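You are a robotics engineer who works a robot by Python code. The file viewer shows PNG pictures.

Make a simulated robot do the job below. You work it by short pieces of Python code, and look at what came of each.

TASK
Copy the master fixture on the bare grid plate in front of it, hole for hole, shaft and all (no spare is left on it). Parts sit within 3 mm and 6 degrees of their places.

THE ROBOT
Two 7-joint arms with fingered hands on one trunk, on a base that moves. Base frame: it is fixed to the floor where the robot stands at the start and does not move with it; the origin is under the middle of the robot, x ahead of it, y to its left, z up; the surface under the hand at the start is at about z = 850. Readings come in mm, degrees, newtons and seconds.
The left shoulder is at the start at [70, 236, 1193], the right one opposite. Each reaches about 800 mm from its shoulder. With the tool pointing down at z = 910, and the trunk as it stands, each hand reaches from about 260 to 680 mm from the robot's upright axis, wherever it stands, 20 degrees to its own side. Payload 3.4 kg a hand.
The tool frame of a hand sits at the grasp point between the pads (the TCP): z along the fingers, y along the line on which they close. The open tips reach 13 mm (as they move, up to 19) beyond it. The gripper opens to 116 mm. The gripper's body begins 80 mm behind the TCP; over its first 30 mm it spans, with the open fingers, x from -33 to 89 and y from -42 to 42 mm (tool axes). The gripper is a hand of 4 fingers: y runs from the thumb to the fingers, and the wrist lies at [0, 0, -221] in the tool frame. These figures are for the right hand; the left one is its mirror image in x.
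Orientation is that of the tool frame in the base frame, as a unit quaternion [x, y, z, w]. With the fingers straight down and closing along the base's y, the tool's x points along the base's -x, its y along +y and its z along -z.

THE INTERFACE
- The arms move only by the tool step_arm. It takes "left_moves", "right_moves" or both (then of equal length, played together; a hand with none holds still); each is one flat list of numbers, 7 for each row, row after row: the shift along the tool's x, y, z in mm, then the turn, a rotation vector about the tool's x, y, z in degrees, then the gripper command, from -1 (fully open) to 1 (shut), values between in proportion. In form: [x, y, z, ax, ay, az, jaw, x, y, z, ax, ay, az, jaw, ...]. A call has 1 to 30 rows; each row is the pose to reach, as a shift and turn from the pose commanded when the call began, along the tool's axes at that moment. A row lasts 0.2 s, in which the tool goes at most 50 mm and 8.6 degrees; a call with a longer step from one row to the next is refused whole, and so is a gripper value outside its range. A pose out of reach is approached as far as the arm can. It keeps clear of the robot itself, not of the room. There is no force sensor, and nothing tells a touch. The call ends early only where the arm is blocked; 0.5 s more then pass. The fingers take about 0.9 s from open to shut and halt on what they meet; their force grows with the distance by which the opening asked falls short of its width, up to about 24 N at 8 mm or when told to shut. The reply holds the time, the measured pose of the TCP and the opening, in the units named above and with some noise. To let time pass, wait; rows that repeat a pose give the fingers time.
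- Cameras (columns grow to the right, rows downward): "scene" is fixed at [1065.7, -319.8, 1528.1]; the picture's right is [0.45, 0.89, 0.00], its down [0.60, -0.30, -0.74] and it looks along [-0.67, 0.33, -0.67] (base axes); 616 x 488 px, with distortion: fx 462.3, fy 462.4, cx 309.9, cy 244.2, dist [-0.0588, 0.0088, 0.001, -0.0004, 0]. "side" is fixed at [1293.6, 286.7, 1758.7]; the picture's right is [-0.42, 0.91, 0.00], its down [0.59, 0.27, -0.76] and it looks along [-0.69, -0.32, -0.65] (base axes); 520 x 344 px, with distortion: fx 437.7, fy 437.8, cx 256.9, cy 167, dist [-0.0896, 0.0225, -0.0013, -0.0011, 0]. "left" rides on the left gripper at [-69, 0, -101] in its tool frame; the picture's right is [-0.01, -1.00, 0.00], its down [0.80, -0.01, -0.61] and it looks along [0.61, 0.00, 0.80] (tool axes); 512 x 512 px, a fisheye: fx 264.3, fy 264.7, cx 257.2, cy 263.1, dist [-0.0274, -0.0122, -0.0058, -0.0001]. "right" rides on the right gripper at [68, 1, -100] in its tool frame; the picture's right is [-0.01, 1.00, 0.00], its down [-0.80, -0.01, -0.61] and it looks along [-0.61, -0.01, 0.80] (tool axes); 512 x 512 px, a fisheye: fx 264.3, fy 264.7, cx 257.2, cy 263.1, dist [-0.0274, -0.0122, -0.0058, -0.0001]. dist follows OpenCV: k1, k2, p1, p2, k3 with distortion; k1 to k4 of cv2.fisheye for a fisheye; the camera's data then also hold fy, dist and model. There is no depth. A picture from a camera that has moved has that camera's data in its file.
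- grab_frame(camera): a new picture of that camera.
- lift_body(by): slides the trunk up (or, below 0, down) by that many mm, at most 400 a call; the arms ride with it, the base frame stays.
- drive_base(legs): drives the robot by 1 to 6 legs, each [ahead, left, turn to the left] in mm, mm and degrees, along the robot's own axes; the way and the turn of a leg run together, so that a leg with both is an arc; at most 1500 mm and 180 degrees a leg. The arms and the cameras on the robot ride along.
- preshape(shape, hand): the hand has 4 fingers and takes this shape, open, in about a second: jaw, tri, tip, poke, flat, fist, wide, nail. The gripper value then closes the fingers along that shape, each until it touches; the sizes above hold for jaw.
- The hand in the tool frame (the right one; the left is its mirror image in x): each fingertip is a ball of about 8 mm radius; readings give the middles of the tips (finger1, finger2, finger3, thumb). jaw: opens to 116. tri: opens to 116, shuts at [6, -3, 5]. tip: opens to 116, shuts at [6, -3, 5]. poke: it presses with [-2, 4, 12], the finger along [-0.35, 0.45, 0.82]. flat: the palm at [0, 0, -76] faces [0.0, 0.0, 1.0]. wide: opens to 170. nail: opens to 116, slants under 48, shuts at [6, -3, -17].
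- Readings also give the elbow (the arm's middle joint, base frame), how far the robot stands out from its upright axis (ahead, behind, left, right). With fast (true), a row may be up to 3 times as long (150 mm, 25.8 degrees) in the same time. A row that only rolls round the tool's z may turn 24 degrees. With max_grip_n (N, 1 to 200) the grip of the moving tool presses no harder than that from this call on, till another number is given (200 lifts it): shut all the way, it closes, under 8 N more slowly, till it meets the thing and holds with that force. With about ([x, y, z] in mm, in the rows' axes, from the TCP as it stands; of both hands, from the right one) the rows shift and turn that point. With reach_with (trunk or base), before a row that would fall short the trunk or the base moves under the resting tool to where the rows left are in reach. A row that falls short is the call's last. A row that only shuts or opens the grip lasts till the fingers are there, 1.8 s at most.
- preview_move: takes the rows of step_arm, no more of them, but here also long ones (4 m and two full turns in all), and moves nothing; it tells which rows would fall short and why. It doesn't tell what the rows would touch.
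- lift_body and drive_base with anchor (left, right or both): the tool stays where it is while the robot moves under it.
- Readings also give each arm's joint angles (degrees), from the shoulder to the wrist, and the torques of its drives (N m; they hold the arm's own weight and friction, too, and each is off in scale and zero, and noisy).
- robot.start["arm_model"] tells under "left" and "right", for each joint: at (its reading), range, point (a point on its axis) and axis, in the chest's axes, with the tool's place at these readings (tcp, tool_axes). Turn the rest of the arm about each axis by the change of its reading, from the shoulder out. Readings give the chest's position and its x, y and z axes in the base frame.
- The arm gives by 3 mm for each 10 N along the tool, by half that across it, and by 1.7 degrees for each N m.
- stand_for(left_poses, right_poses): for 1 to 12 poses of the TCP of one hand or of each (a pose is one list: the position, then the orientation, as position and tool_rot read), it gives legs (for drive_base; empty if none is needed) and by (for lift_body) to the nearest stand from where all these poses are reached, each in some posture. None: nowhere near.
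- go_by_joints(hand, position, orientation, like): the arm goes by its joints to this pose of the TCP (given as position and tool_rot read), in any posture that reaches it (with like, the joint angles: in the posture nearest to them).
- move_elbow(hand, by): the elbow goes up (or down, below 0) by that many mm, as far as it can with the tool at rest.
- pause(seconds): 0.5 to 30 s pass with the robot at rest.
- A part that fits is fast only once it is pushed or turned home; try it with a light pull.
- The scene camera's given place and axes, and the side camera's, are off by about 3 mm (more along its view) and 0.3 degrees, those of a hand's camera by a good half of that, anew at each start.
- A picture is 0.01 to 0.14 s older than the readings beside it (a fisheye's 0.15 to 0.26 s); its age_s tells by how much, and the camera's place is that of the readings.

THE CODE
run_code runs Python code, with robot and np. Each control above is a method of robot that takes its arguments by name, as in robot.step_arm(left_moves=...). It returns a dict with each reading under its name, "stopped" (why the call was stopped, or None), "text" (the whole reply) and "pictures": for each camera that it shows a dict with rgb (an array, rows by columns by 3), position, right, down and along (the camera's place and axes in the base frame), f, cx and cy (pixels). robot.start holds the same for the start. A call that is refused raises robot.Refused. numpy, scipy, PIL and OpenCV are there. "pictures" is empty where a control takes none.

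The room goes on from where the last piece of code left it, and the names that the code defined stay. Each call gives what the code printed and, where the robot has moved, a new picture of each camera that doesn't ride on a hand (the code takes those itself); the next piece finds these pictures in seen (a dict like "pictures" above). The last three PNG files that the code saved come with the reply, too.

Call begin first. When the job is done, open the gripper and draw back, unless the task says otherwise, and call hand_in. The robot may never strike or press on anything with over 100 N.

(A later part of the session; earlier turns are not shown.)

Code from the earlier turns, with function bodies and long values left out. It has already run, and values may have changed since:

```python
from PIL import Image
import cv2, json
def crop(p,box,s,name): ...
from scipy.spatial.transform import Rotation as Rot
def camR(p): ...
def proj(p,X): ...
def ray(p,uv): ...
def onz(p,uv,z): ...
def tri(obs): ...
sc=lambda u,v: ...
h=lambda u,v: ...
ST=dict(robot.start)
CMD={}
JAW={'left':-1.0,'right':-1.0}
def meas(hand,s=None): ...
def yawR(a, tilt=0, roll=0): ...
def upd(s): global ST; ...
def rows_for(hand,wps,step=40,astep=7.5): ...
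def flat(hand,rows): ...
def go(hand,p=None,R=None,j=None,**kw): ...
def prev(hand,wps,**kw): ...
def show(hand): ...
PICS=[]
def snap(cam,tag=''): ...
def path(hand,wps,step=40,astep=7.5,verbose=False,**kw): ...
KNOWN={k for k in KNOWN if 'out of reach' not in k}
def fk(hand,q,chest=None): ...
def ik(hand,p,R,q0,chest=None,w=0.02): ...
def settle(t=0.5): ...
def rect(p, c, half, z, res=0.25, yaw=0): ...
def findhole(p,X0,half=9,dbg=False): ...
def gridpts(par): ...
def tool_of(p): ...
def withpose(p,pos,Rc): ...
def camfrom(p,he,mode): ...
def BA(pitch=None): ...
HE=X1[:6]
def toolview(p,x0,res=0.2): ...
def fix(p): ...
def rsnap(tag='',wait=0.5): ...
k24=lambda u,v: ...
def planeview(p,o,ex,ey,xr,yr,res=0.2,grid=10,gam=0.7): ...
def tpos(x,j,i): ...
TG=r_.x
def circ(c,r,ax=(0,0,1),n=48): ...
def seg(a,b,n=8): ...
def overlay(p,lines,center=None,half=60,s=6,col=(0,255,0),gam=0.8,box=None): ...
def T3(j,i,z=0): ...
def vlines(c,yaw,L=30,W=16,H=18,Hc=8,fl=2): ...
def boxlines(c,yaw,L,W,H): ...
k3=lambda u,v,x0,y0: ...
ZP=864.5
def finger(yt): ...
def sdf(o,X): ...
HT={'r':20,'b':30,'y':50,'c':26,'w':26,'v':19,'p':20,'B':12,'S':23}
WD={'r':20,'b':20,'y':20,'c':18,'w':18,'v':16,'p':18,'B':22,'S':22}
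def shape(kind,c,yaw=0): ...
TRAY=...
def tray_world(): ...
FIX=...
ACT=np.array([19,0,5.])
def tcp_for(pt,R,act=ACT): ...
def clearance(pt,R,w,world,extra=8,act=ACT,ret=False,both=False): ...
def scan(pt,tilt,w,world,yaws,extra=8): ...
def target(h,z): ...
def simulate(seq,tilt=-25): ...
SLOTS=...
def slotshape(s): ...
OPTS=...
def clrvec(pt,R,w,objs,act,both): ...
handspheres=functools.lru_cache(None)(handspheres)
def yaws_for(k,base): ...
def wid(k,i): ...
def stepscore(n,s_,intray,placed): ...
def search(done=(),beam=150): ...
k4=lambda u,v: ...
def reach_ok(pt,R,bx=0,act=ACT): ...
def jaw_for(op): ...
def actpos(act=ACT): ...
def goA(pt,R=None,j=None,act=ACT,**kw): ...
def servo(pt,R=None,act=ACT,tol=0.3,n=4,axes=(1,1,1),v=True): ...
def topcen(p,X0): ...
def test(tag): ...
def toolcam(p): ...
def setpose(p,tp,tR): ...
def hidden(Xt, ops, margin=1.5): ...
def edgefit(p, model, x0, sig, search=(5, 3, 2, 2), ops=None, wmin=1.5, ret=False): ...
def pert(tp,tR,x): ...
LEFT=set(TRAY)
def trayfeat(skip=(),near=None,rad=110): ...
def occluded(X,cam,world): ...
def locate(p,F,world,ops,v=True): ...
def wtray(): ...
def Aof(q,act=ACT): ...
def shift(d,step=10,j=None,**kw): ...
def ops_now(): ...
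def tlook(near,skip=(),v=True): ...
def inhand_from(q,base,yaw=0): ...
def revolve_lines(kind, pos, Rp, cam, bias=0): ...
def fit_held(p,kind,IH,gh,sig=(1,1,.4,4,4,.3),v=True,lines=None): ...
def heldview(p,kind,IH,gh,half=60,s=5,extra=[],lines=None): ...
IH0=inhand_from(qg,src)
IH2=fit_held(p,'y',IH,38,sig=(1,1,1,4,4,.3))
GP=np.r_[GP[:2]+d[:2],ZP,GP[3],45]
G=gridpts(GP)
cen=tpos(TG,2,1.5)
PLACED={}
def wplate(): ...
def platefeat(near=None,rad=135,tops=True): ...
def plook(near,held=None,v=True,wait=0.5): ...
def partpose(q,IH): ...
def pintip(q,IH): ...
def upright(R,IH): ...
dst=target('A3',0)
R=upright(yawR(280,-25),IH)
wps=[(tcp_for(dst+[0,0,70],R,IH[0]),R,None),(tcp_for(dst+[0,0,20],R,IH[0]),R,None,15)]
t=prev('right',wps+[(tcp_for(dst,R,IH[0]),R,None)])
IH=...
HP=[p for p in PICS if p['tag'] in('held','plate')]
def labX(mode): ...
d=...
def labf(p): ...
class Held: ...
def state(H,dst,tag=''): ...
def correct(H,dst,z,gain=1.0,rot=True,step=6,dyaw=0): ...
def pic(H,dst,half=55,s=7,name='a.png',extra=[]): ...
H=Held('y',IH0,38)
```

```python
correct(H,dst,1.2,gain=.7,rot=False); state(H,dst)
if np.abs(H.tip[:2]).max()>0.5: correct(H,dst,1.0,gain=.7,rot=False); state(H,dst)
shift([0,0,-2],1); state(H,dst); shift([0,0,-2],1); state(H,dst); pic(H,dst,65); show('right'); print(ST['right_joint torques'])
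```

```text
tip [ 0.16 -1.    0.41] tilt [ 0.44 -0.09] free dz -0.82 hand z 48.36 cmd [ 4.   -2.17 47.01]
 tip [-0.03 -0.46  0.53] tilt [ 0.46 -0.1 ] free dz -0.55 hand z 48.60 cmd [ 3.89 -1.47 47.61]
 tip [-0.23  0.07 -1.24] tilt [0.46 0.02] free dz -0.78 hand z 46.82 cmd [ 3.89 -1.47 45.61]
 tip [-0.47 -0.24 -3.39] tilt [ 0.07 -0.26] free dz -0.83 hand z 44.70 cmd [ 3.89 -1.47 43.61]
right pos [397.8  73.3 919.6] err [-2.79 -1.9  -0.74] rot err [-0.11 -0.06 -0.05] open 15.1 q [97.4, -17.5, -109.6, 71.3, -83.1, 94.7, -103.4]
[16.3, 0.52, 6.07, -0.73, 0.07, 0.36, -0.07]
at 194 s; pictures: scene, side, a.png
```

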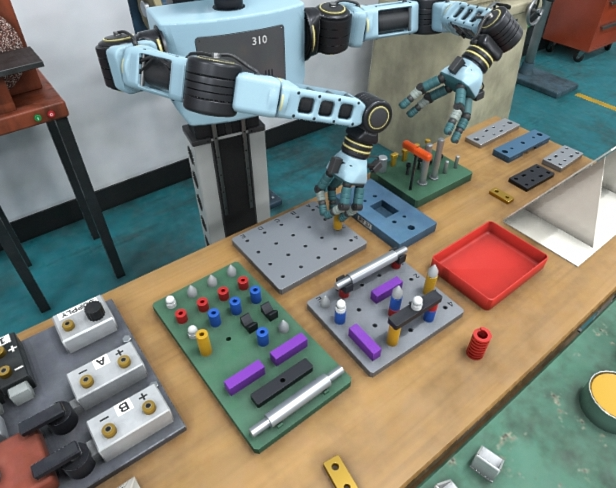

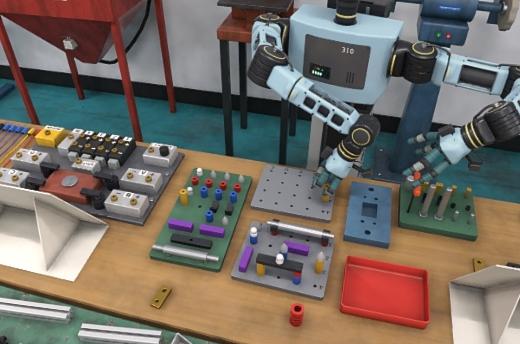

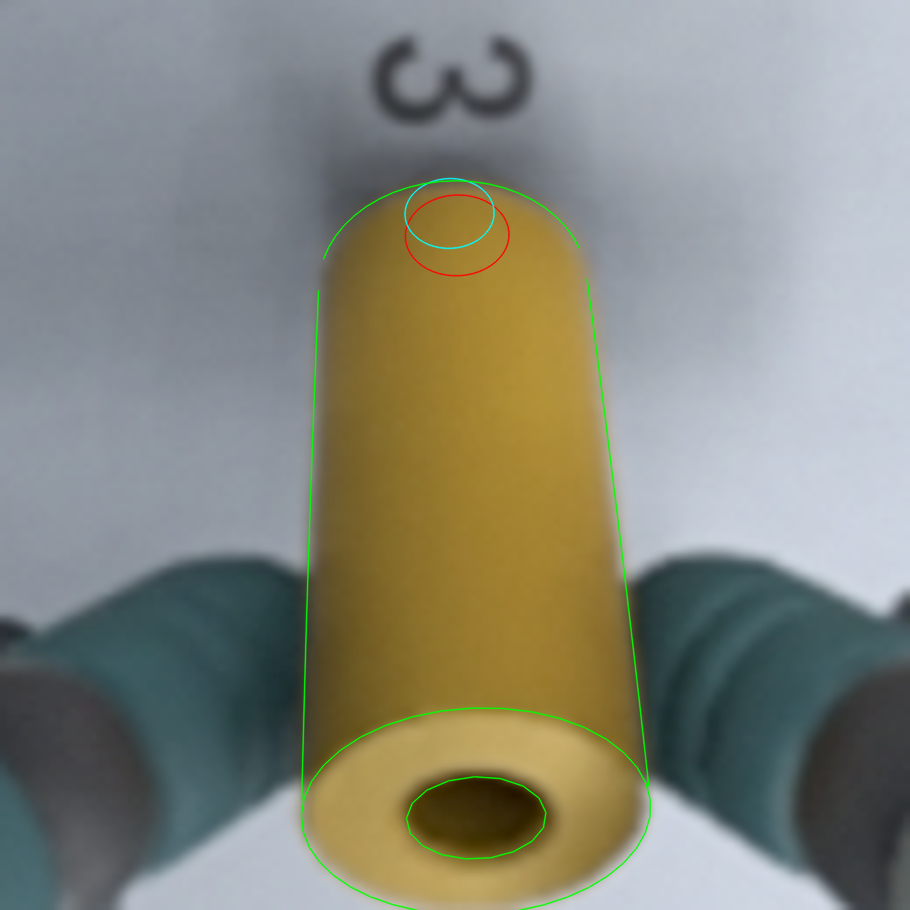

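```python
for d in(-3,-2.5,-1.5,-1.5):
    shift([0,0,d],1.5); state(H,dst); print('    ',H.g(),ST['right_joint torques'],ST['right_fingertips'][0],ST['right_fingertips'][3])
pic(H,dst,65);
```

```text
tip [-0.38  0.   -6.71] tilt [ 0.79 -1.08] free dz -0.61 hand z 41.19 cmd [ 3.89 -1.47 40.61]
     [ 0.61 -1.06 -0.25] [16.51, 0.68, 5.91, -0.71, 0.03, 0.37, -0.07] [18.8, 15.3, 3.7] [19.2, -15.0, 4.4]
 tip [-1.13  4.52 -6.69] tilt [ 0.69 -2.02] free dz 1.56 hand z 39.32 cmd [ 3.89 -1.47 38.11]
     [-0.34 -3.99  1.57] [16.4, 0.38, 6.0, -0.78, 0.02, 0.37, -0.06] [18.8, 15.3, 3.7] [19.2, -15.0, 4.4]
 tip [-0.88  3.26 -8.46] tilt [-0.02 -1.6 ] free dz 1.24 hand z 37.97 cmd [ 3.89 -1.47 36.61]
     [-0.14 -3.17  1.17] [15.65, 0.25, 5.87, -0.64, 0.13, 0.34, -0.07] [18.8, 15.3, 3.7] [19.2, -15.0, 4.4]
 tip [-1.01  3.15 -8.56] tilt [ 0.56 -1.35] free dz 2.47 hand z 37.32 cmd [ 3.89 -1.47 35.11]
     [-0.02 -3.2   1.73] [14.42, 0.19, 5.22, -0.68, 0.02, 0.06, -0.06] [18.8, 15.3, 3.7] [17.6, -15.3, 3.7]
at 199 s; pictures: scene, side, a.png
```

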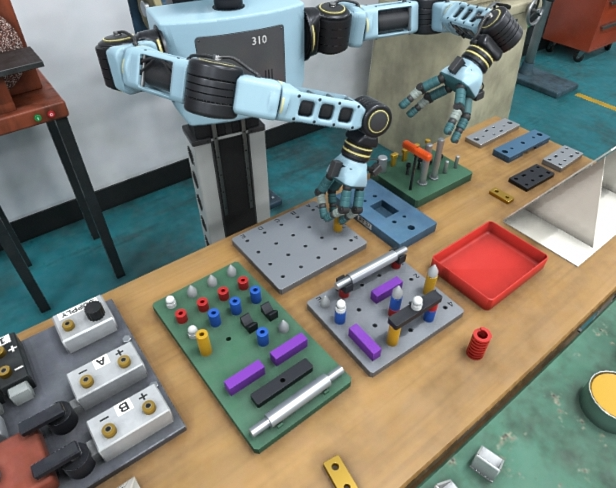

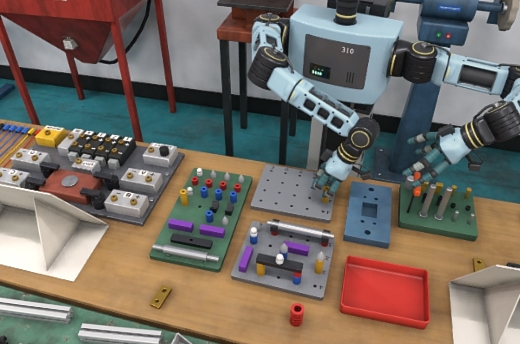

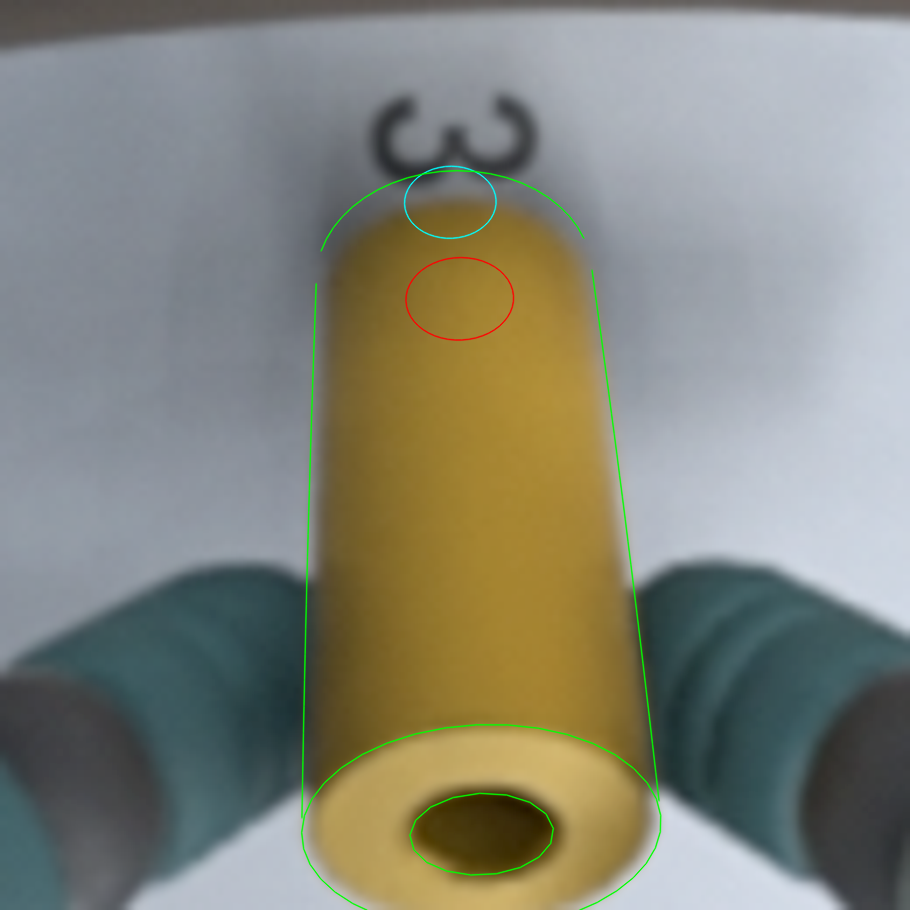

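```python
shift([0,0,1]); path('right',[(None,None,jaw_for(29))]); print(ST['right_fingertips'])
PLACED['A3y']=dst
shift([0,0,30],10)
def check(slots,near,half=60,s=6,name='a.png'):
    q=plook(near); L=[]
    for s_ in slots:
        k,hh,z,_=SLOTS[s_]; b=target(hh,z)
        if k in 'rbycw': L+=revolve_lines(k,b,Rot.identity(),q['position'])
    Image.fromarray(overlay(q,L,near+[0,0,15],half,s)).save(name); return q
q=check(['A3y'],dst,65,7)
ih=fit_held(q,'y',inhand_from(q,dst),25,sig=(1,1,1,1,1,.25)); print(partpose(q,ih)[0]-dst)
shift([0,0,60],30)
```

```text
[[19.4, 24.1, 3.9], [-18.9, 21.5, 3.3], [-18.3, -21.9, 5.9], [18.1, -22.2, 4.4]]
  locate 11 [ 0.03  1.04  1.64 -0.01 -0.02 -0.05  0.   -0.06] (136, 0.17)
  held [-0.06  0.32  0.55 -0.26  0.03 -0.27] (127, 0.18)
[-0.07  0.21  0.55]
at 203 s; pictures: scene, side, a.png
```

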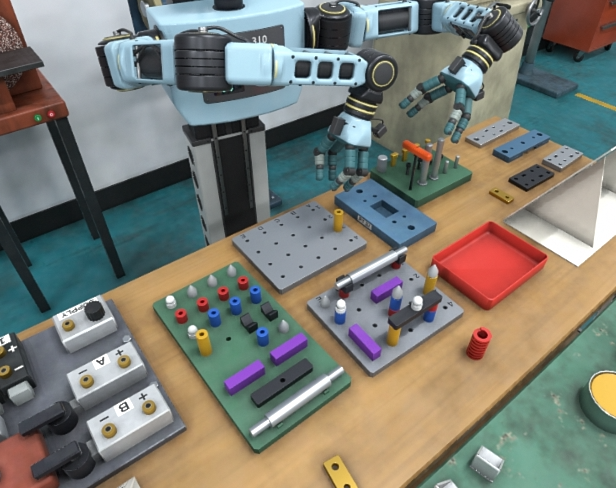

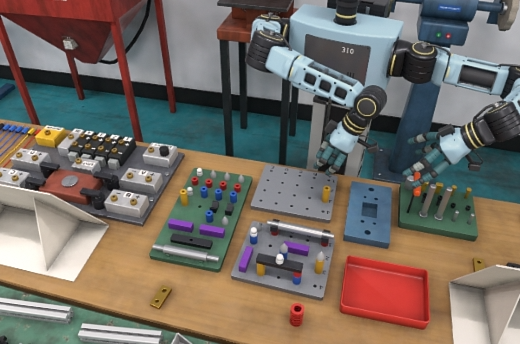

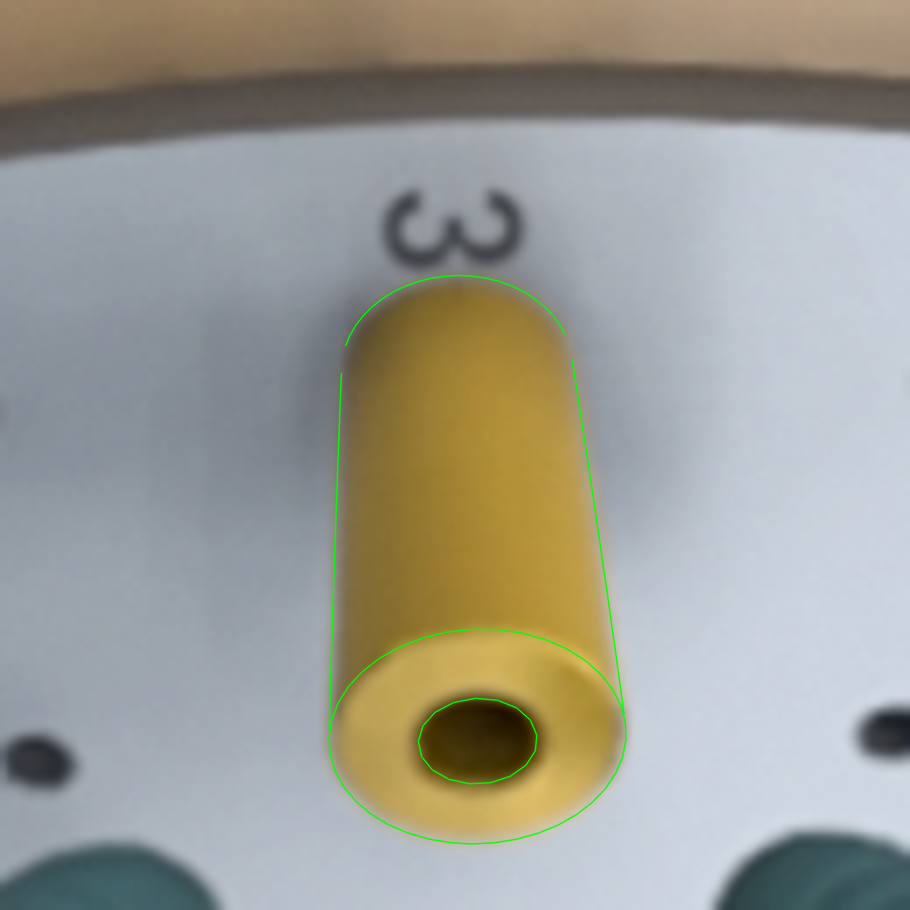

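```python
CMD['right']=(CMD['right'][0]+[-3.3,0,1.2],Rot.from_rotvec(np.radians([-.1,-.12,0]))*CMD['right'][1])
CUR=[280,-25]; DONE=[('y0','A3y')]
ZS=ZP+150
def transfer(pt,yaw,tilt,j=None,act=ACT,Rend=None,zs=None):
    zs=zs or ZS
    p0,R0_=CMD['right']; a0=p0+R0_.apply(act); wps=[]
    if a0[2]<zs-1: wps.append((p0+[0,0,zs-a0[2]],None,None,35))
    a0[2]=max(a0[2],zs); a1=np.r_[pt[:2],zs]
    n=int(max(1,np.ceil(np.hypot(yaw-CUR[0],tilt-CUR[1])/7.8),np.ceil(np.linalg.norm(a1-a0)/35)))
    for i in range(1,n+1):
        t=i/n; R=yawR(CUR[0]+(yaw-CUR[0])*t,CUR[1]+(tilt-CUR[1])*t); wps.append((tcp_for(a0+(a1-a0)*t,R,act),R,j,48))
    R=Rend or yawR(yaw,tilt); wps.append((tcp_for(np.array(pt)+[0,0,12],R,act),R,j,30)); wps.append((tcp_for(pt,R,act),R,j,12))
    rows=rows_for('right',wps,astep=8.2); sub=rows[::max(1,int(np.ceil(len(rows)/28)))]+[rows[-1]]
    t=robot.preview_move(right_moves=flat('right',sub))['text']
    if 'every row' not in t: raise RuntimeError(t)
    CUR[:]=[yaw,tilt]; path('right',wps,astep=8.2)
def worldnow(skip=()):
    W=wtray(); W.update(wplate()); W.update(FIX)
    return {k:v for k,v in W.items() if k not in skip}
def options(name,slot,tilts=(-25,-35),ghs=None,yaws=range(-5,320,12),top=4):
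    k=name[0]; _,hh,z,_=SLOTS[slot]; src=T3(*TRAY[name]); dst=target(hh,z)
    Wp=worldnow([name]); Wd=worldnow([name]+[s_ for s_ in PLACED if SLOTS[s_][1]==hh])
    for tl in tilts:
      for gh in ghs or sorted({o[1] for o in OPTS[k]}):
        for lb,pt,W in(('pick',src,Wp),('put ',dst,Wd)):
            out=[]
            for y in yaws:
                R=yawR(y,tl); a=pt+[0,0,gh]
                if not reach_ok(a,R,BX): continue
                c,who=clearance(a,R,WD[k],W,extra=8); cam=tcp_for(a,R)+R.apply(HE[:3])
                vis=not occluded(pt+[0,0,5],cam,W)
                out.append((c,y,who,vis))
            out.sort(reverse=True); print(name,slot,tl,gh,lb,' '.join('%d:%.0f%s'%(y,c,'' if v else '(hid)') for c,y,w,v in out[:10]))
BX=0
def pick(name,yaw,tilt,gh,extra=8,tol=0.6):
    global H
    k=name[0]; src=T3(*TRAY[name]); a=src+[0,0,gh]
    print('clearance',clearance(a,yawR(yaw,tilt),WD[k],worldnow([name]),extra))
    transfer(src+[0,0,HT[k]+22],yaw,tilt,jaw_for(WD[k]+extra))
    q=tlook(src); shift(src+[0,0,HT[k]+6]-Aof(q),8); q=tlook(src,v=False); e=Aof(q)-a; print('  above',e)
    shift(-e*[.7,.7,1]+[0,0,1.0],6)
    for i in range(4):
        q=tlook(src,v=False); e=Aof(q)-a; print('  at',e)
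        if np.abs(e).max()<tol: break
        shift(-e*.8)
    q0=q
    path('right',[(None,None,jaw_for(WD[k]-9))]*2)
    qg=tlook(src,skip=[name],v=False); print('  gripped',Aof(qg)-a,ST['right_fingertips'][0],ST['right_fingertips'][3])
    H=Held(k,inhand_from(qg,src,TG[2] if k=='v' else 0),gh); H.name=name; H.qg=qg
    if k=='v': H.lines=vfit_lines; H.sig=H.sig+(4,)
    shift([0,0,12],3); shift([0,0,25],12); LEFT.discard(name)
    p=rsnap('held'); H.fit(p,v=True); print('  in hand',H.g(),'free dz',H.dz,'tilt',np.degrees((H.IH0[1].inv()*H.IH[1]).as_rotvec()))
    Image.fromarray(np.hstack([overlay(q0,[],src+[0,0,gh-5],55,5),heldview(p,k,H.IH,gh,55,5,lines=H.lines)])).save('a.png')
best=search(DONE,beam=300); print(best[0])
for n,s_,b in best[3]: print(n,s_,b[1],np.round(b[3:],1))
options('b2','E2b'); options('b2','B4b')
```

```text
1.8433922040025335
b2 E2b (-35, 24) [  9.5  99.  252.   72. ]
b1 B4b (-35, 24) [  9.2  21.2  42.  312. ]
r2 A1r (-35, 14) [  7.5  30.1 132.  102. ]
w0 E2w (-35, 13) [ 10.  99. 162.  72.]
c2 E1c (-25, 10.3) [ 16.4  20.5 252.  192. ]
r1 D1r (-25, 14) [  8.3  17.5 252.  117. ]
c1 A3c (-25, 10.3) [ 22.8  54.7 267.  147. ]
p1 BC2p (0, 13) [  2.9  29.1 101.7 100.5]
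r0 C3r (-35, 14) [  9.9  14.1 192.   -3. ]
b3 C3b (-25, 24) [ 11.8  31.8  42.  192. ]
v1 A1v (-25, 11) [ 13.6  27.8 281.7 100.5]
p0 E34p (0, 13) [  2.9  25.8 281.7  10.5]
y1 D4y (-25, 40) [ 34.   27.5  12.  297. ]
r3 B4r (-25, 14) [ 28.5  20.7 192.  312. ]
c3 C3c (-25, 10.3) [ 20.1  30.5  12.  192. ]
v0 D1v (-25, 11) [ 26.4  13.3  11.7 190.5]
S0 AD1S (0, 11) [  0.3  14.9 281.7 280.5]
B0 C4B (0, 9.5) [ 95.1   8.9 101.7 100.5]
w1 C4w (-25, 13) [46.3 22.4 -3.  42. ]
b2 E2b -25 18 pick 163:3 43:2 235:2 271:1 31:1 175:1 283:1 295:1 259:-0 307:-0
b2 E2b -25 18 put  91:46 151:45 139:43 79:43 103:42 127:42 115:42 223:41 7:39 163:39
b2 E2b -25 24 pick 163:7 235:7 259:6 307:6 319:6 247:6 43:5 31:5 271:4 175:4
b2 E2b -25 24 put  91:51 139:49 151:49 103:48 127:48 115:48 79:46 223:43 163:43 7:43
b2 E2b -35 18 pick 259:6 247:6 319:5 271:3(hid) 43:2 115:2 307:2 55:1 127:1 67:1
b2 E2b -35 18 put  223:42 295:41 235:40 307:39 211:38 283:37 79:36 247:36 319:35 271:34
b2 E2b -35 24 pick 247:10 319:8 55:7 127:7 259:7 43:6 307:6 115:5 271:5 235:4
b2 E2b -35 24 put  223:44 295:43 235:43 307:41 211:40 283:40 79:40 247:38 319:38 271:37
b2 B4b -25 18 pick 163:3 43:2 235:2 271:1 31:1 175:1 283:1 295:1 259:-0 307:-0
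b2 B4b -25 18 put  307:24 319:23 -5:19 295:18 151:12 139:11 7:11 283:10 67:10 163:8
b2 B4b -25 24 pick 163:7 235:7 259:6 307:6 319:6 247:6 43:5 31:5 271:4 175:4
b2 B4b -25 24 put  307:30 319:29 -5:22 295:21 67:14 7:14 283:13 151:12 139:11 79:9
b2 B4b -35 18 pick 259:6 247:6 319:5 271:3(hid) 43:2 115:2 307:2 55:1 127:1 67:1
b2 B4b -35 18 put  307:17 319:15(hid) 127:11 67:11 55:11 -5:10 295:10 79:8 103:8 115:8
b2 B4b -35 24 pick 247:10 319:8 55:7 127:7 259:7 43:6 307:6 115:5 271:5 235:4
b2 B4b -35 24 put  307:21 319:20(hid) 67:15 -5:14 295:13 79:11 127:11 55:11 91:9 139:8
at 203 s; pictures: none, as the robot has not moved
```

```python
def clearance(pt,R,w,world,extra=8,act=ACT,ret=False,both=False):
    best=(1e9,None)
    for oa,of in ([(w+extra,w+extra),(w,w-6),(w,-2)] if not both else [(w+extra,w+extra)]):
        S=handspheres(oa,of); X=tcp_for(pt,R,act)+R.apply(S[:,:3])
        for k,obs in world.items():
            for o in obs:
                if np.hypot(*(o[1][:2]-pt[:2]))>(200 if o[0]=='c' else 500): continue
                d=(sdf(o,X)-S[:,3]).min()
                if d<best[0]: best=(round(d,1),k)
    return best
pick('b2',250,-35,23)
```

```text
clearance (np.float64(9.7), 'r2')
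  locate 19 [ 1.4   0.76  1.39  0.04 -0.03 -0.04  0.01  0.08] (323, 0.24)
  above [ 0.55 -0.63 13.9 ]
  at [0.47 0.3  0.14]
  gripped [0.54 0.23 0.27] [19.5, 15.2, 4.0] [18.9, -15.5, 4.0]
  held [-0.62 -1.78 -1.15 -0.08  0.01  0.1 ] (73, 0.22)
  in hand [ 0.27 -1.69 -1.13] free dz -1.2398706666417427 tilt [-0.96  1.32  0.  ]
at 215 s; pictures: scene, side, a.png
```

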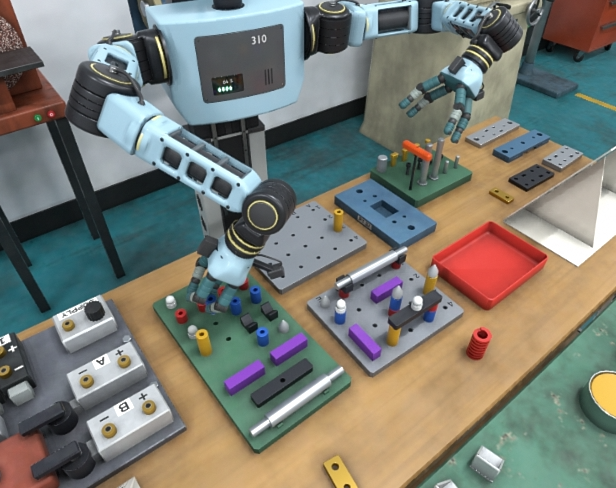

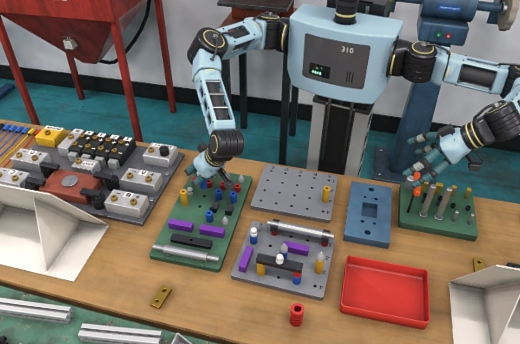

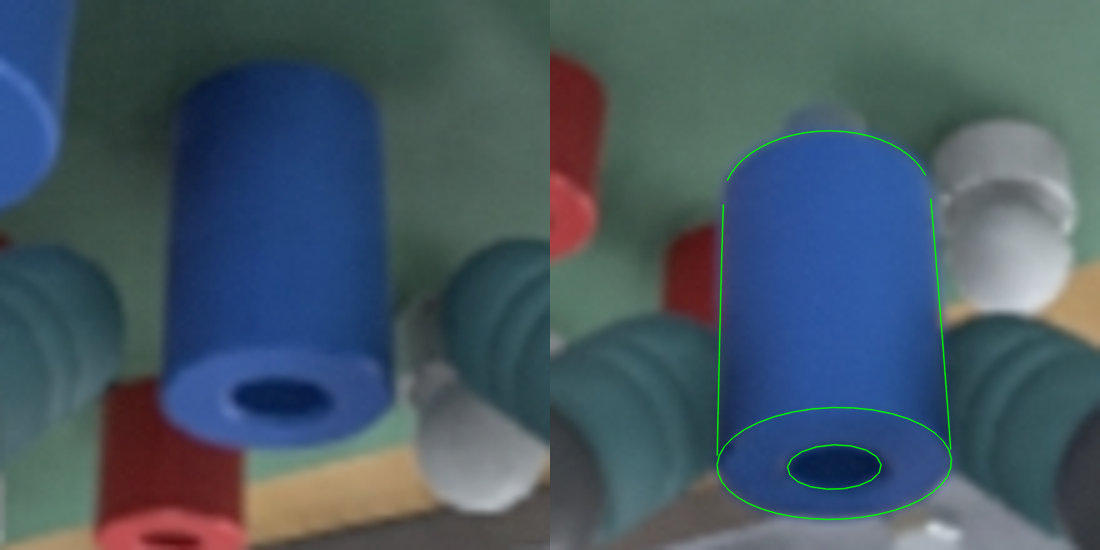

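```python
H.sig=(1.5,1.5,.06,4,4,.4); Held.__init__.__defaults__=(None,(1.5,1.5,.06,4,4,.4))
H.fit(PICS[-1],v=True); print(H.g())
def tq(): return np.array(ST['right_joint torques'])
def jac():
    q=np.array(ST['right_joint angles']); p0=fk('right',q); a0=p0[0]+p0[1].apply(ACT); J=[]
    for i in range(7):
        d=q.copy(); d[i]+=0.01; p1=fk('right',d); J.append((p1[0]+p1[1].apply(ACT)-a0)/np.radians(0.01)/1000)
    return np.array(J)
def force(t0):
    J=jac(); w=1/np.array([.25,.2,.15,.1,.06,.06,.06]); return np.linalg.lstsq(J*w[:,None],-(tq()-t0)*w,rcond=None)[0]
def approach(slot,yaw,tilt,tol=0.4):
    global dst
    k,hh,z,_=SLOTS[slot]; dst=target(hh,z)+(OFFS.get(slot,0)); H.slot=slot
    print('clearance',clearance(dst+[0,0,H.gh],yawR(yaw,tilt),WD[k],worldnow([s_ for s_ in PLACED if SLOTS[s_][1]==hh])))
    R=upright(yawR(yaw,tilt),H.IH); a=dst+[0,0,24]+R.apply(ACT-H.IH[0])
    transfer(a,yaw,tilt,Rend=R)
    state(H,dst); correct(H,dst,6); state(H,dst); correct(H,dst,3,gain=.8,rot=np.abs(H.ax).max()>1); state(H,dst); pic(H,dst)
OFFS={}
def fine(tol=0.4,z=1.3):
    correct(H,dst,z,gain=.7,rot=False); state(H,dst)
    for i in range(4):
        if np.abs(H.tip[:2]).max()<tol: break
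        correct(H,dst,z,gain=.7,rot=False); state(H,dst)
def handtip(q): return pintip(q,H.IH)-dst
def probe(d,step=1):
    # go down with the in-hand pose frozen; report hand depth, force and the part's shift in the picture
    shift([0,0,-d],step); q=plook(dst,(H.kind,H.IH),v=False); H.q=q; t=handtip(q); F=force(H.t0)
    sh=imshift(H.ref,q); print('  depth',t,'force',F,'shift in hand px',sh); return t,F,sh
def imshift(a,b):
    c=proj(toolcam(a),H.IH[0]+H.IH[1].apply([0,0,HT[H.kind]*0.85]))[0]; u,v=int(c[0]),int(c[1]); hw=17
    A=a['rgb'][v-hw:v+hw,u-hw:u+hw].astype(np.float32); B=b['rgb'][v-hw-14:v+hw+14,u-hw-14:u+hw+14].astype(np.float32)
    A=cv2.resize(A,None,fx=4,fy=4,interpolation=cv2.INTER_CUBIC); B=cv2.resize(B,None,fx=4,fy=4,interpolation=cv2.INTER_CUBIC)
    r=cv2.matchTemplate(B,A,cv2.TM_CCOEFF_NORMED); k=np.unravel_index(r.argmax(),r.shape); return np.array([k[1]/4-14,k[0]/4-14])
def insert():
    H.t0=tq(); H.ref=H.q; z0=H.tip[2]
    t,F,sh=probe(z0+1.5); t,F,sh=probe(2)
    if t[2]>-2.3 or sh[1]>2 or F[2]>6: print('BLOCKED?'); pic(H,dst); return False
    t,F,sh=probe(4,2)
    for i in range(4):
        if F[2]>5 or t[2]<-11.3: break
        t,F,sh=probe(min(max(10.3+t[2],1.0),3),1.5)
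    pic(H,dst); return True
def release(extra=9,up=30,show_=True):
    k=H.kind; shift([0,0,0.8]); path('right',[(None,None,jaw_for(WD[k]+extra))]); PLACED[H.slot]=dst; DONE.append((H.name,H.slot))
    shift([0,0,up],10); q=plook(dst); ih=fit_held(q,k,inhand_from(q,dst,GP[3] if k=='v' else 0),HT[k]/2,sig=(.5,.5,1,.5,.5,.3)+((5,) if k=='v' else ()),lines=H.lines); print('seat',partpose(q,ih)[0]-dst)
    fn=H.lines or revolve_lines
    Image.fromarray(overlay(q,fn(k,dst,Rot.from_euler('z',GP[3],degrees=True),q['position']),dst+[0,0,HT[k]/2],50,8)).save('b.png')
approach('E2b',290,-35)
```

```text
held [ 0.09 -0.17 -0.02  0.06  0.43 -0.19] (73, 0.42)
[ 1.01 -0.05 -0.04]
clearance (np.float64(41.4), 'c0')
 tip [-1.07  1.03 14.08] tilt [-0.8  -0.59] free dz -1.31 hand z 47.37 cmd [-0.54 -0.1  47.3 ]
 tip [ 0.09 -1.19  6.47] tilt [1.06 0.58] free dz -0.64 hand z 39.77 cmd [ 0.99 -0.78 39.23]
 tip [-0.39 -0.08  2.82] tilt [0.46 0.51] free dz -0.52 hand z 36.13 cmd [ 0.31 -0.17 35.77]
at 221 s; pictures: scene, side, a.png
```

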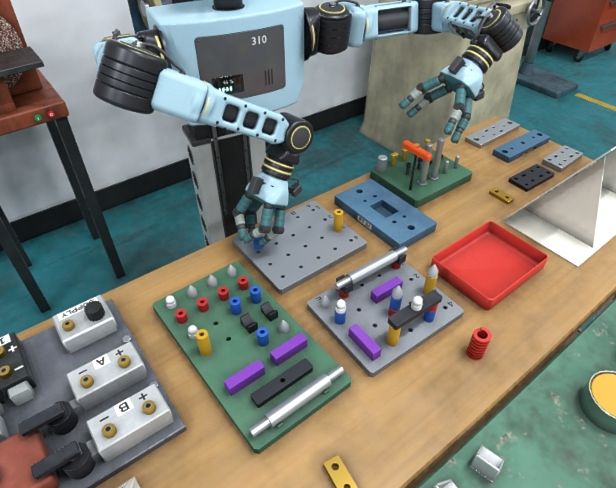

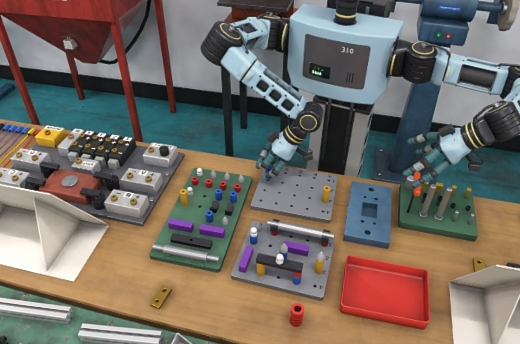

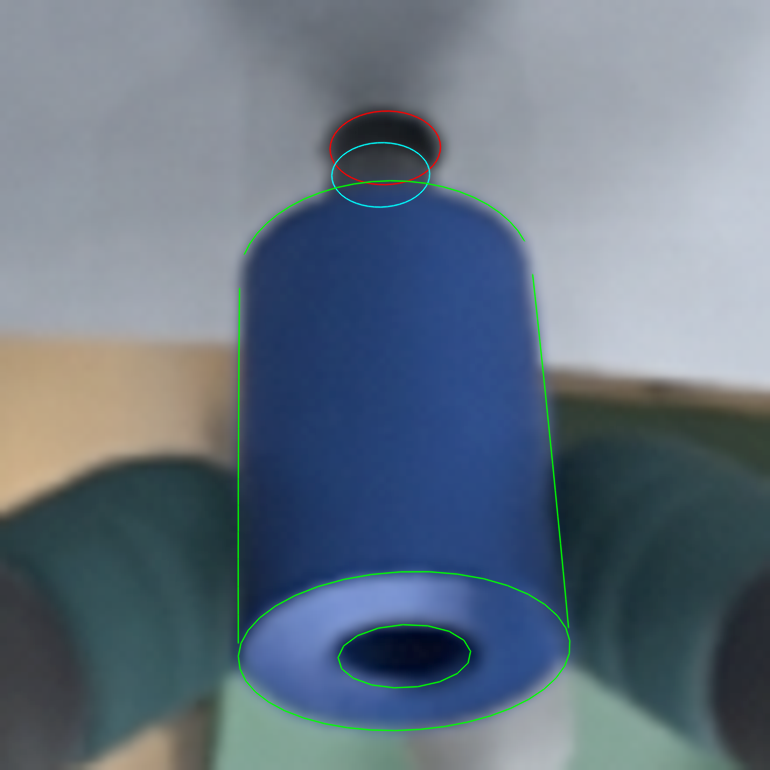

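```python
fine(); ok=insert(); print(ok)
```

```text
tip [-0.33  0.57  0.91] tilt [-0.18 -0.35] free dz -0.85 hand z 34.21 cmd [ 0.58 -0.11 34.25]
 tip [-0.39  0.6   0.9 ] tilt [ 0.  -0.3] free dz -0.66 hand z 34.20 cmd [ 0.82 -0.51 34.64]
 tip [0.17 0.75 1.52] tilt [-0.07 -0.32] free dz -0.70 hand z 34.82 cmd [ 1.09 -0.93 35.04]
 tip [-0.22 -1.02  1.06] tilt [-0.05 -0.37] free dz -0.62 hand z 34.36 cmd [ 0.97 -1.45 34.83]
 tip [ 0.81 -0.08  1.65] tilt [-0.06 -0.28] free dz -0.74 hand z 34.95 cmd [ 1.12 -0.74 35.06]
  depth [ 0.64  0.1  -0.85] force [-0.38 -0.04  1.34] shift in hand px [0. 0.]
  depth [ 0.73 -0.93 -3.62] force [-0.13 -0.16 -0.38] shift in hand px [-0.5   0.25]
  depth [ 0.11 -0.06 -7.38] force [0.03 0.12 0.01] shift in hand px [-0.25 -0.25]
  depth [ 0.51 -0.79 -9.87] force [-0.2   0.38  0.74] shift in hand px [0.75 0.25]
  depth [  0.52  -0.43 -10.11] force [-0.58 -0.23  1.7 ] shift in hand px [ 0.  -0.5]
  depth [  0.7   -0.17 -10.48] force [-0.37 -0.31  2.88] shift in hand px [-0.25  0.5 ]
  depth [  0.25   0.22 -10.78] force [-0.71 -1.08  8.14] shift in hand px [0.25 1.5 ]
True
at 239 s; pictures: scene, side, a.png
```

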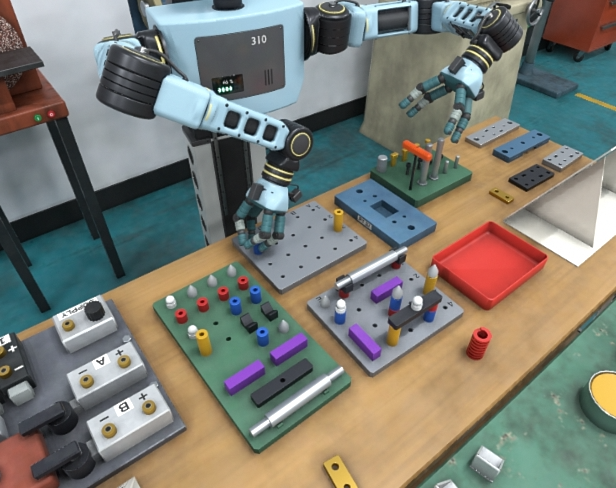

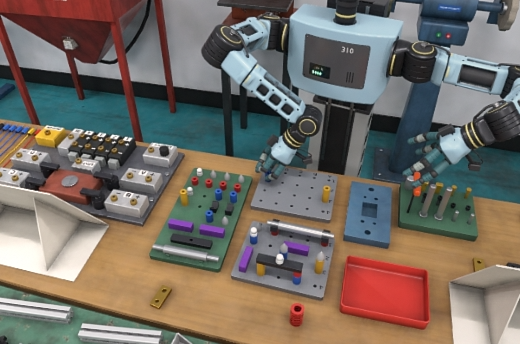

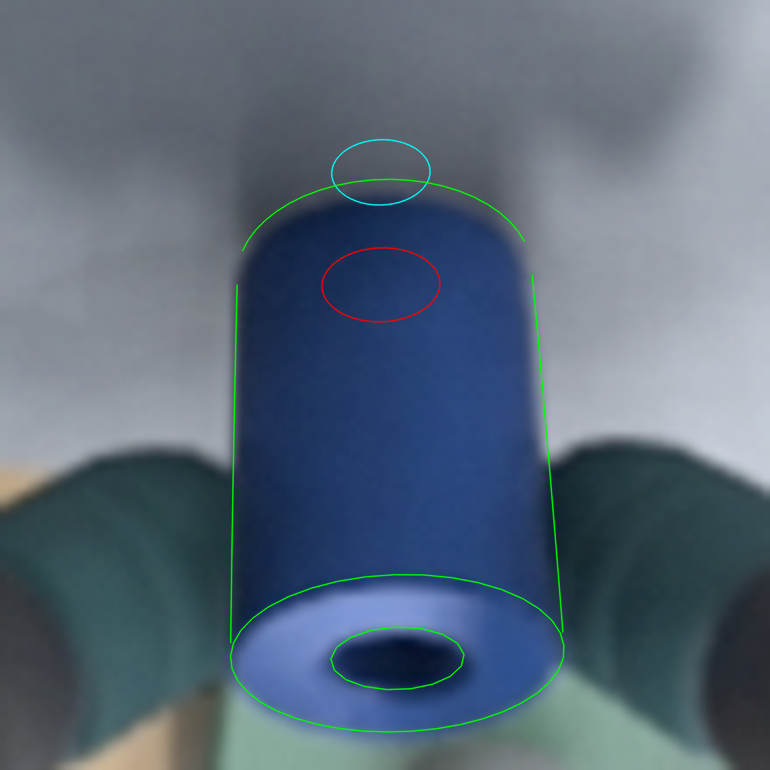

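```python
shift([0,0,1]); release()
options('b1','B4b',ghs=[23]); options('r2','A1r'); options('w0','E2w')
```

```text
locate 11 [-0.52  0.56  0.01  0.02 -0.03  0.12  0.    0.11] (119, 0.19)
  held [-0.04  0.    0.08 -0.13  0.27 -0.33] (110, 0.24)
seat [-0.12 -0.03  0.08]
b1 B4b -25 23 pick 235:7 163:6 319:5 31:5 43:5 175:4 247:4 223:2 307:2 259:1
b1 B4b -25 23 put  307:29 319:28 -5:22 295:21 67:13 7:13 283:13 151:11 139:10 79:8
b1 B4b -35 23 pick 43:8 55:6 31:6 319:5 67:4 235:4 139:4 247:3 307:2 19:2
b1 B4b -35 23 put  307:21 319:20(hid) 67:14 -5:13 295:13 127:11 55:11 79:11 91:9 103:8
r2 A1r -25 14 pick 43:2 319:2 307:2 283:2 271:2 259:2 247:2 139:2 127:2 115:2
r2 A1r -25 14 put  283:30 235:28 295:28 307:27 103:26 91:25 271:24 151:24 247:23 79:22
r2 A1r -35 14 pick 259:8 247:8 127:8 139:6 115:5 271:5 55:4 319:4 103:3 235:3
r2 A1r -35 14 put  91:31 295:29 283:29 103:29 79:28 67:27 271:24 151:22 115:22 235:20
w0 E2w -25 13 pick 163:8 235:8 307:8 175:7 223:4 187:4 295:4 247:3 319:3 151:2
w0 E2w -25 13 put  103:67 127:66 115:66 139:64 91:62 151:59 79:57 163:54 67:52 7:52
w0 E2w -35 13 pick 163:10 307:8 319:7 175:7 43:6 31:6 235:5 151:5 19:5 295:4
w0 E2w -35 13 put  235:53 295:53 79:52 91:52 307:52 223:51 283:51 115:51 103:50 127:50
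at 243 s; pictures: scene, side, b.png
```

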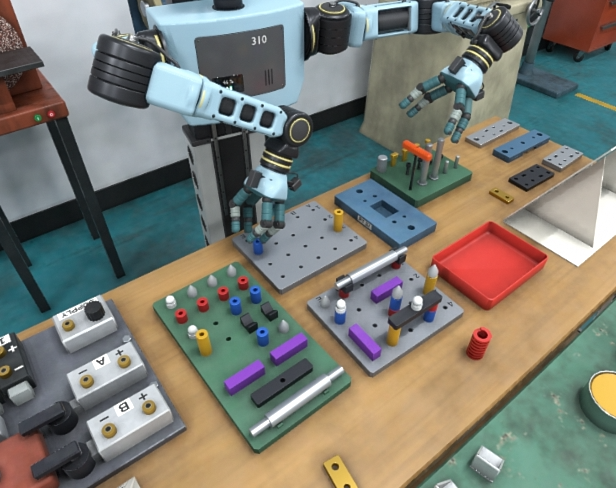

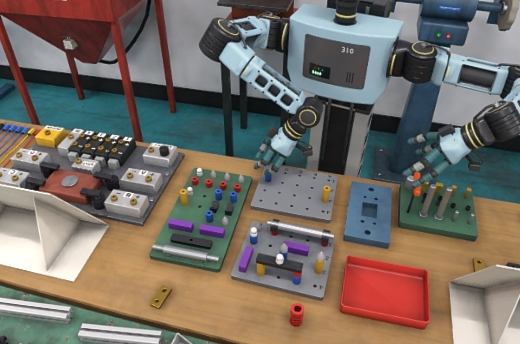

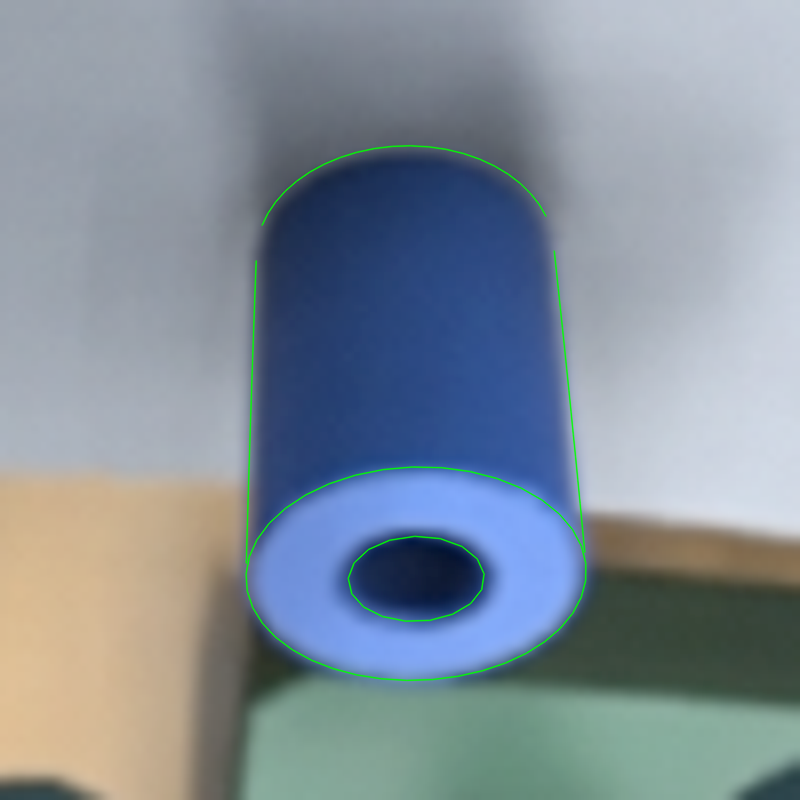

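```python
def fine(tol=0.5,z=1.3):
    correct(H,dst,z,gain=.7,rot=False); state(H,dst)
    for i in range(3):
        if np.abs(H.tip[:2]).max()<tol: break
        correct(H,dst,z,gain=.6,rot=False); state(H,dst)
pick('b1',44,-35,23)
import shutil; shutil.copy('a.png','c.png')
approach('B4b',66,-35)
```

```text
clearance (np.float64(8.1), 'b0')
Traceback (most recent call last):
  File "code49", line 7, in <module>
    pick('b1',44,-35,23)
    ~~~~^^^^^^^^^^^^^^^^
  File "code44", line 40, in pick
    transfer(src+[0,0,HT[k]+22],yaw,tilt,jaw_for(WD[k]+extra))
    ~~~~~~~~^^^^^^^^^^^^^^^^^^^^^^^^^^^^^^^^^^^^^^^^^^^^^^^^^^
  File "code44", line 16, in transfer
    if 'every row' not in t: raise RuntimeError(t)
                             ^^^^^^^^^^^^^^^^^^^^^
RuntimeError: right hand would fall short: row 14, 15, 16, 17, 18, 19, 20, 21 (row 14: joint 3, 7 at its end (1 is at the shoulder); short by 5.0 mm and 107.0 degrees; another posture of the arm reaches the last pose; with reach_with the robot looks for a place from which the rows are in reach)
right fingertips at the last pose, as now bent (base frame): [[499.0, -174.0, 916.0], [522.0, -154.0, 938.0], [552.0, -186.0, 938.0], [531.0, -207.0, 917.0]]
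at 243 s; pictures: scene, side
```

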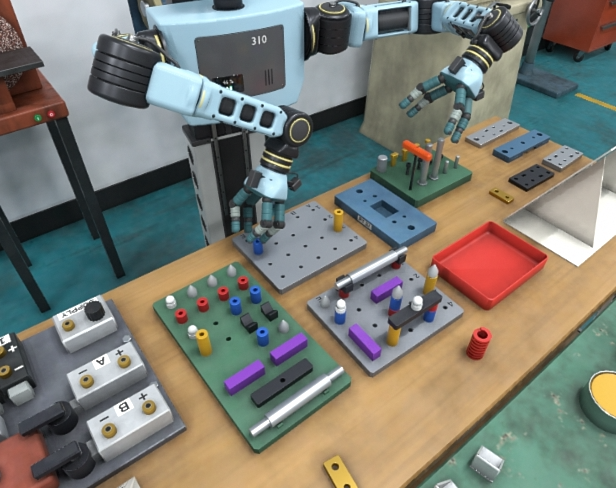

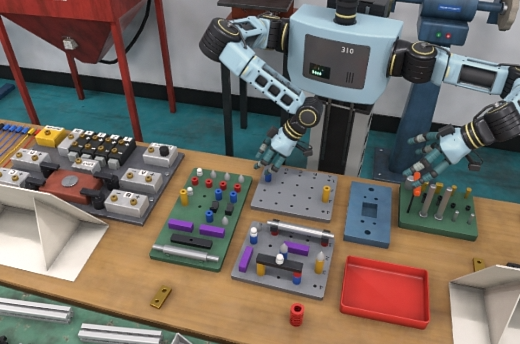

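```python
def flat(hand,rows):
    p0,R0_=CMD[hand]; out=[]; last=np.zeros(3)
    for p,R,j in rows:
        v=np.degrees((R0_.inv()*R).as_rotvec()); n=np.linalg.norm(v)
        if n>1e-6:
            v2=v*(n-360)/n
            if np.linalg.norm(v2-last)<np.linalg.norm(v-last): v=v2
        last=v; out+=list(R0_.inv().apply(p-p0))+list(v)+[float(j)]
    return [float(round(v,4)) for v in out]
def path(hand,wps,step=40,astep=7.5,verbose=False,**kw):
    rows=rows_for(hand,wps,step,astep)
    while rows:
        n=0
        while n<min(30,len(rows)) and np.degrees((CMD[hand][1].inv()*rows[n][1]).magnitude())<150: n+=1
        ch,rows=rows[:n],rows[n:]
        s=upd(robot.step_arm(**{hand+'_moves':flat(hand,ch)},**kw))
        CMD[hand]=(ch[-1][0],ch[-1][1]); JAW[hand]=ch[-1][2]
        odd=[k for k in s if k not in KNOWN]
        for k in odd: print('!!',k,s[k])
        if verbose or s.get('stopped'): print(s['text'])
        if s.get('stopped') or any('out of reach' in k for k in odd):
            CMD[hand]=meas(hand); raise RuntimeError('move cut short')
    return s
pick('b1',44,-35,23)
import shutil; shutil.copy('a.png','c.png')
approach('B4b',66,-35)
```

```text
clearance (np.float64(8.1), 'b0')
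  locate 18 [-1.68 -0.08  1.64 -0.07 -0.14 -0.02 -0.18  0.37] (301, 0.25)
  above [-1.19  0.37 13.21]
  at [ 0.68 -1.14  0.67]
  at [-0.61 -0.64  0.11]
  at [-0.42  0.07 -0.42]
  gripped [-0.22 -0.04 -0.41] [19.2, 16.0, 5.8] [19.4, -13.8, 5.1]
  held [ 0.01  0.   -0.01  0.11 -0.16 -0.27] (84, 0.24)
  in hand [-0.85  0.46  0.  ] free dz -0.34146893687233626 tilt [ 1.62 -0.45 -0.  ]
clearance (np.float64(14.3), 'A3y')
 tip [-0.78 -0.75 15.05] tilt [-0.06 -1.2 ] free dz -1.22 hand z 47.65 cmd [ 0.78 -0.24 46.6 ]
 tip [-0.15  0.06  5.58] tilt [0.11 0.06] free dz -0.99 hand z 38.18 cmd [ 1.59  1.18 37.55]
 tip [-0.03 -0.98  2.89] tilt [0.29 0.28] free dz -1.39 hand z 35.49 cmd [ 1.71  1.14 34.98]
at 270 s; pictures: scene, side, c.png, a.png
```

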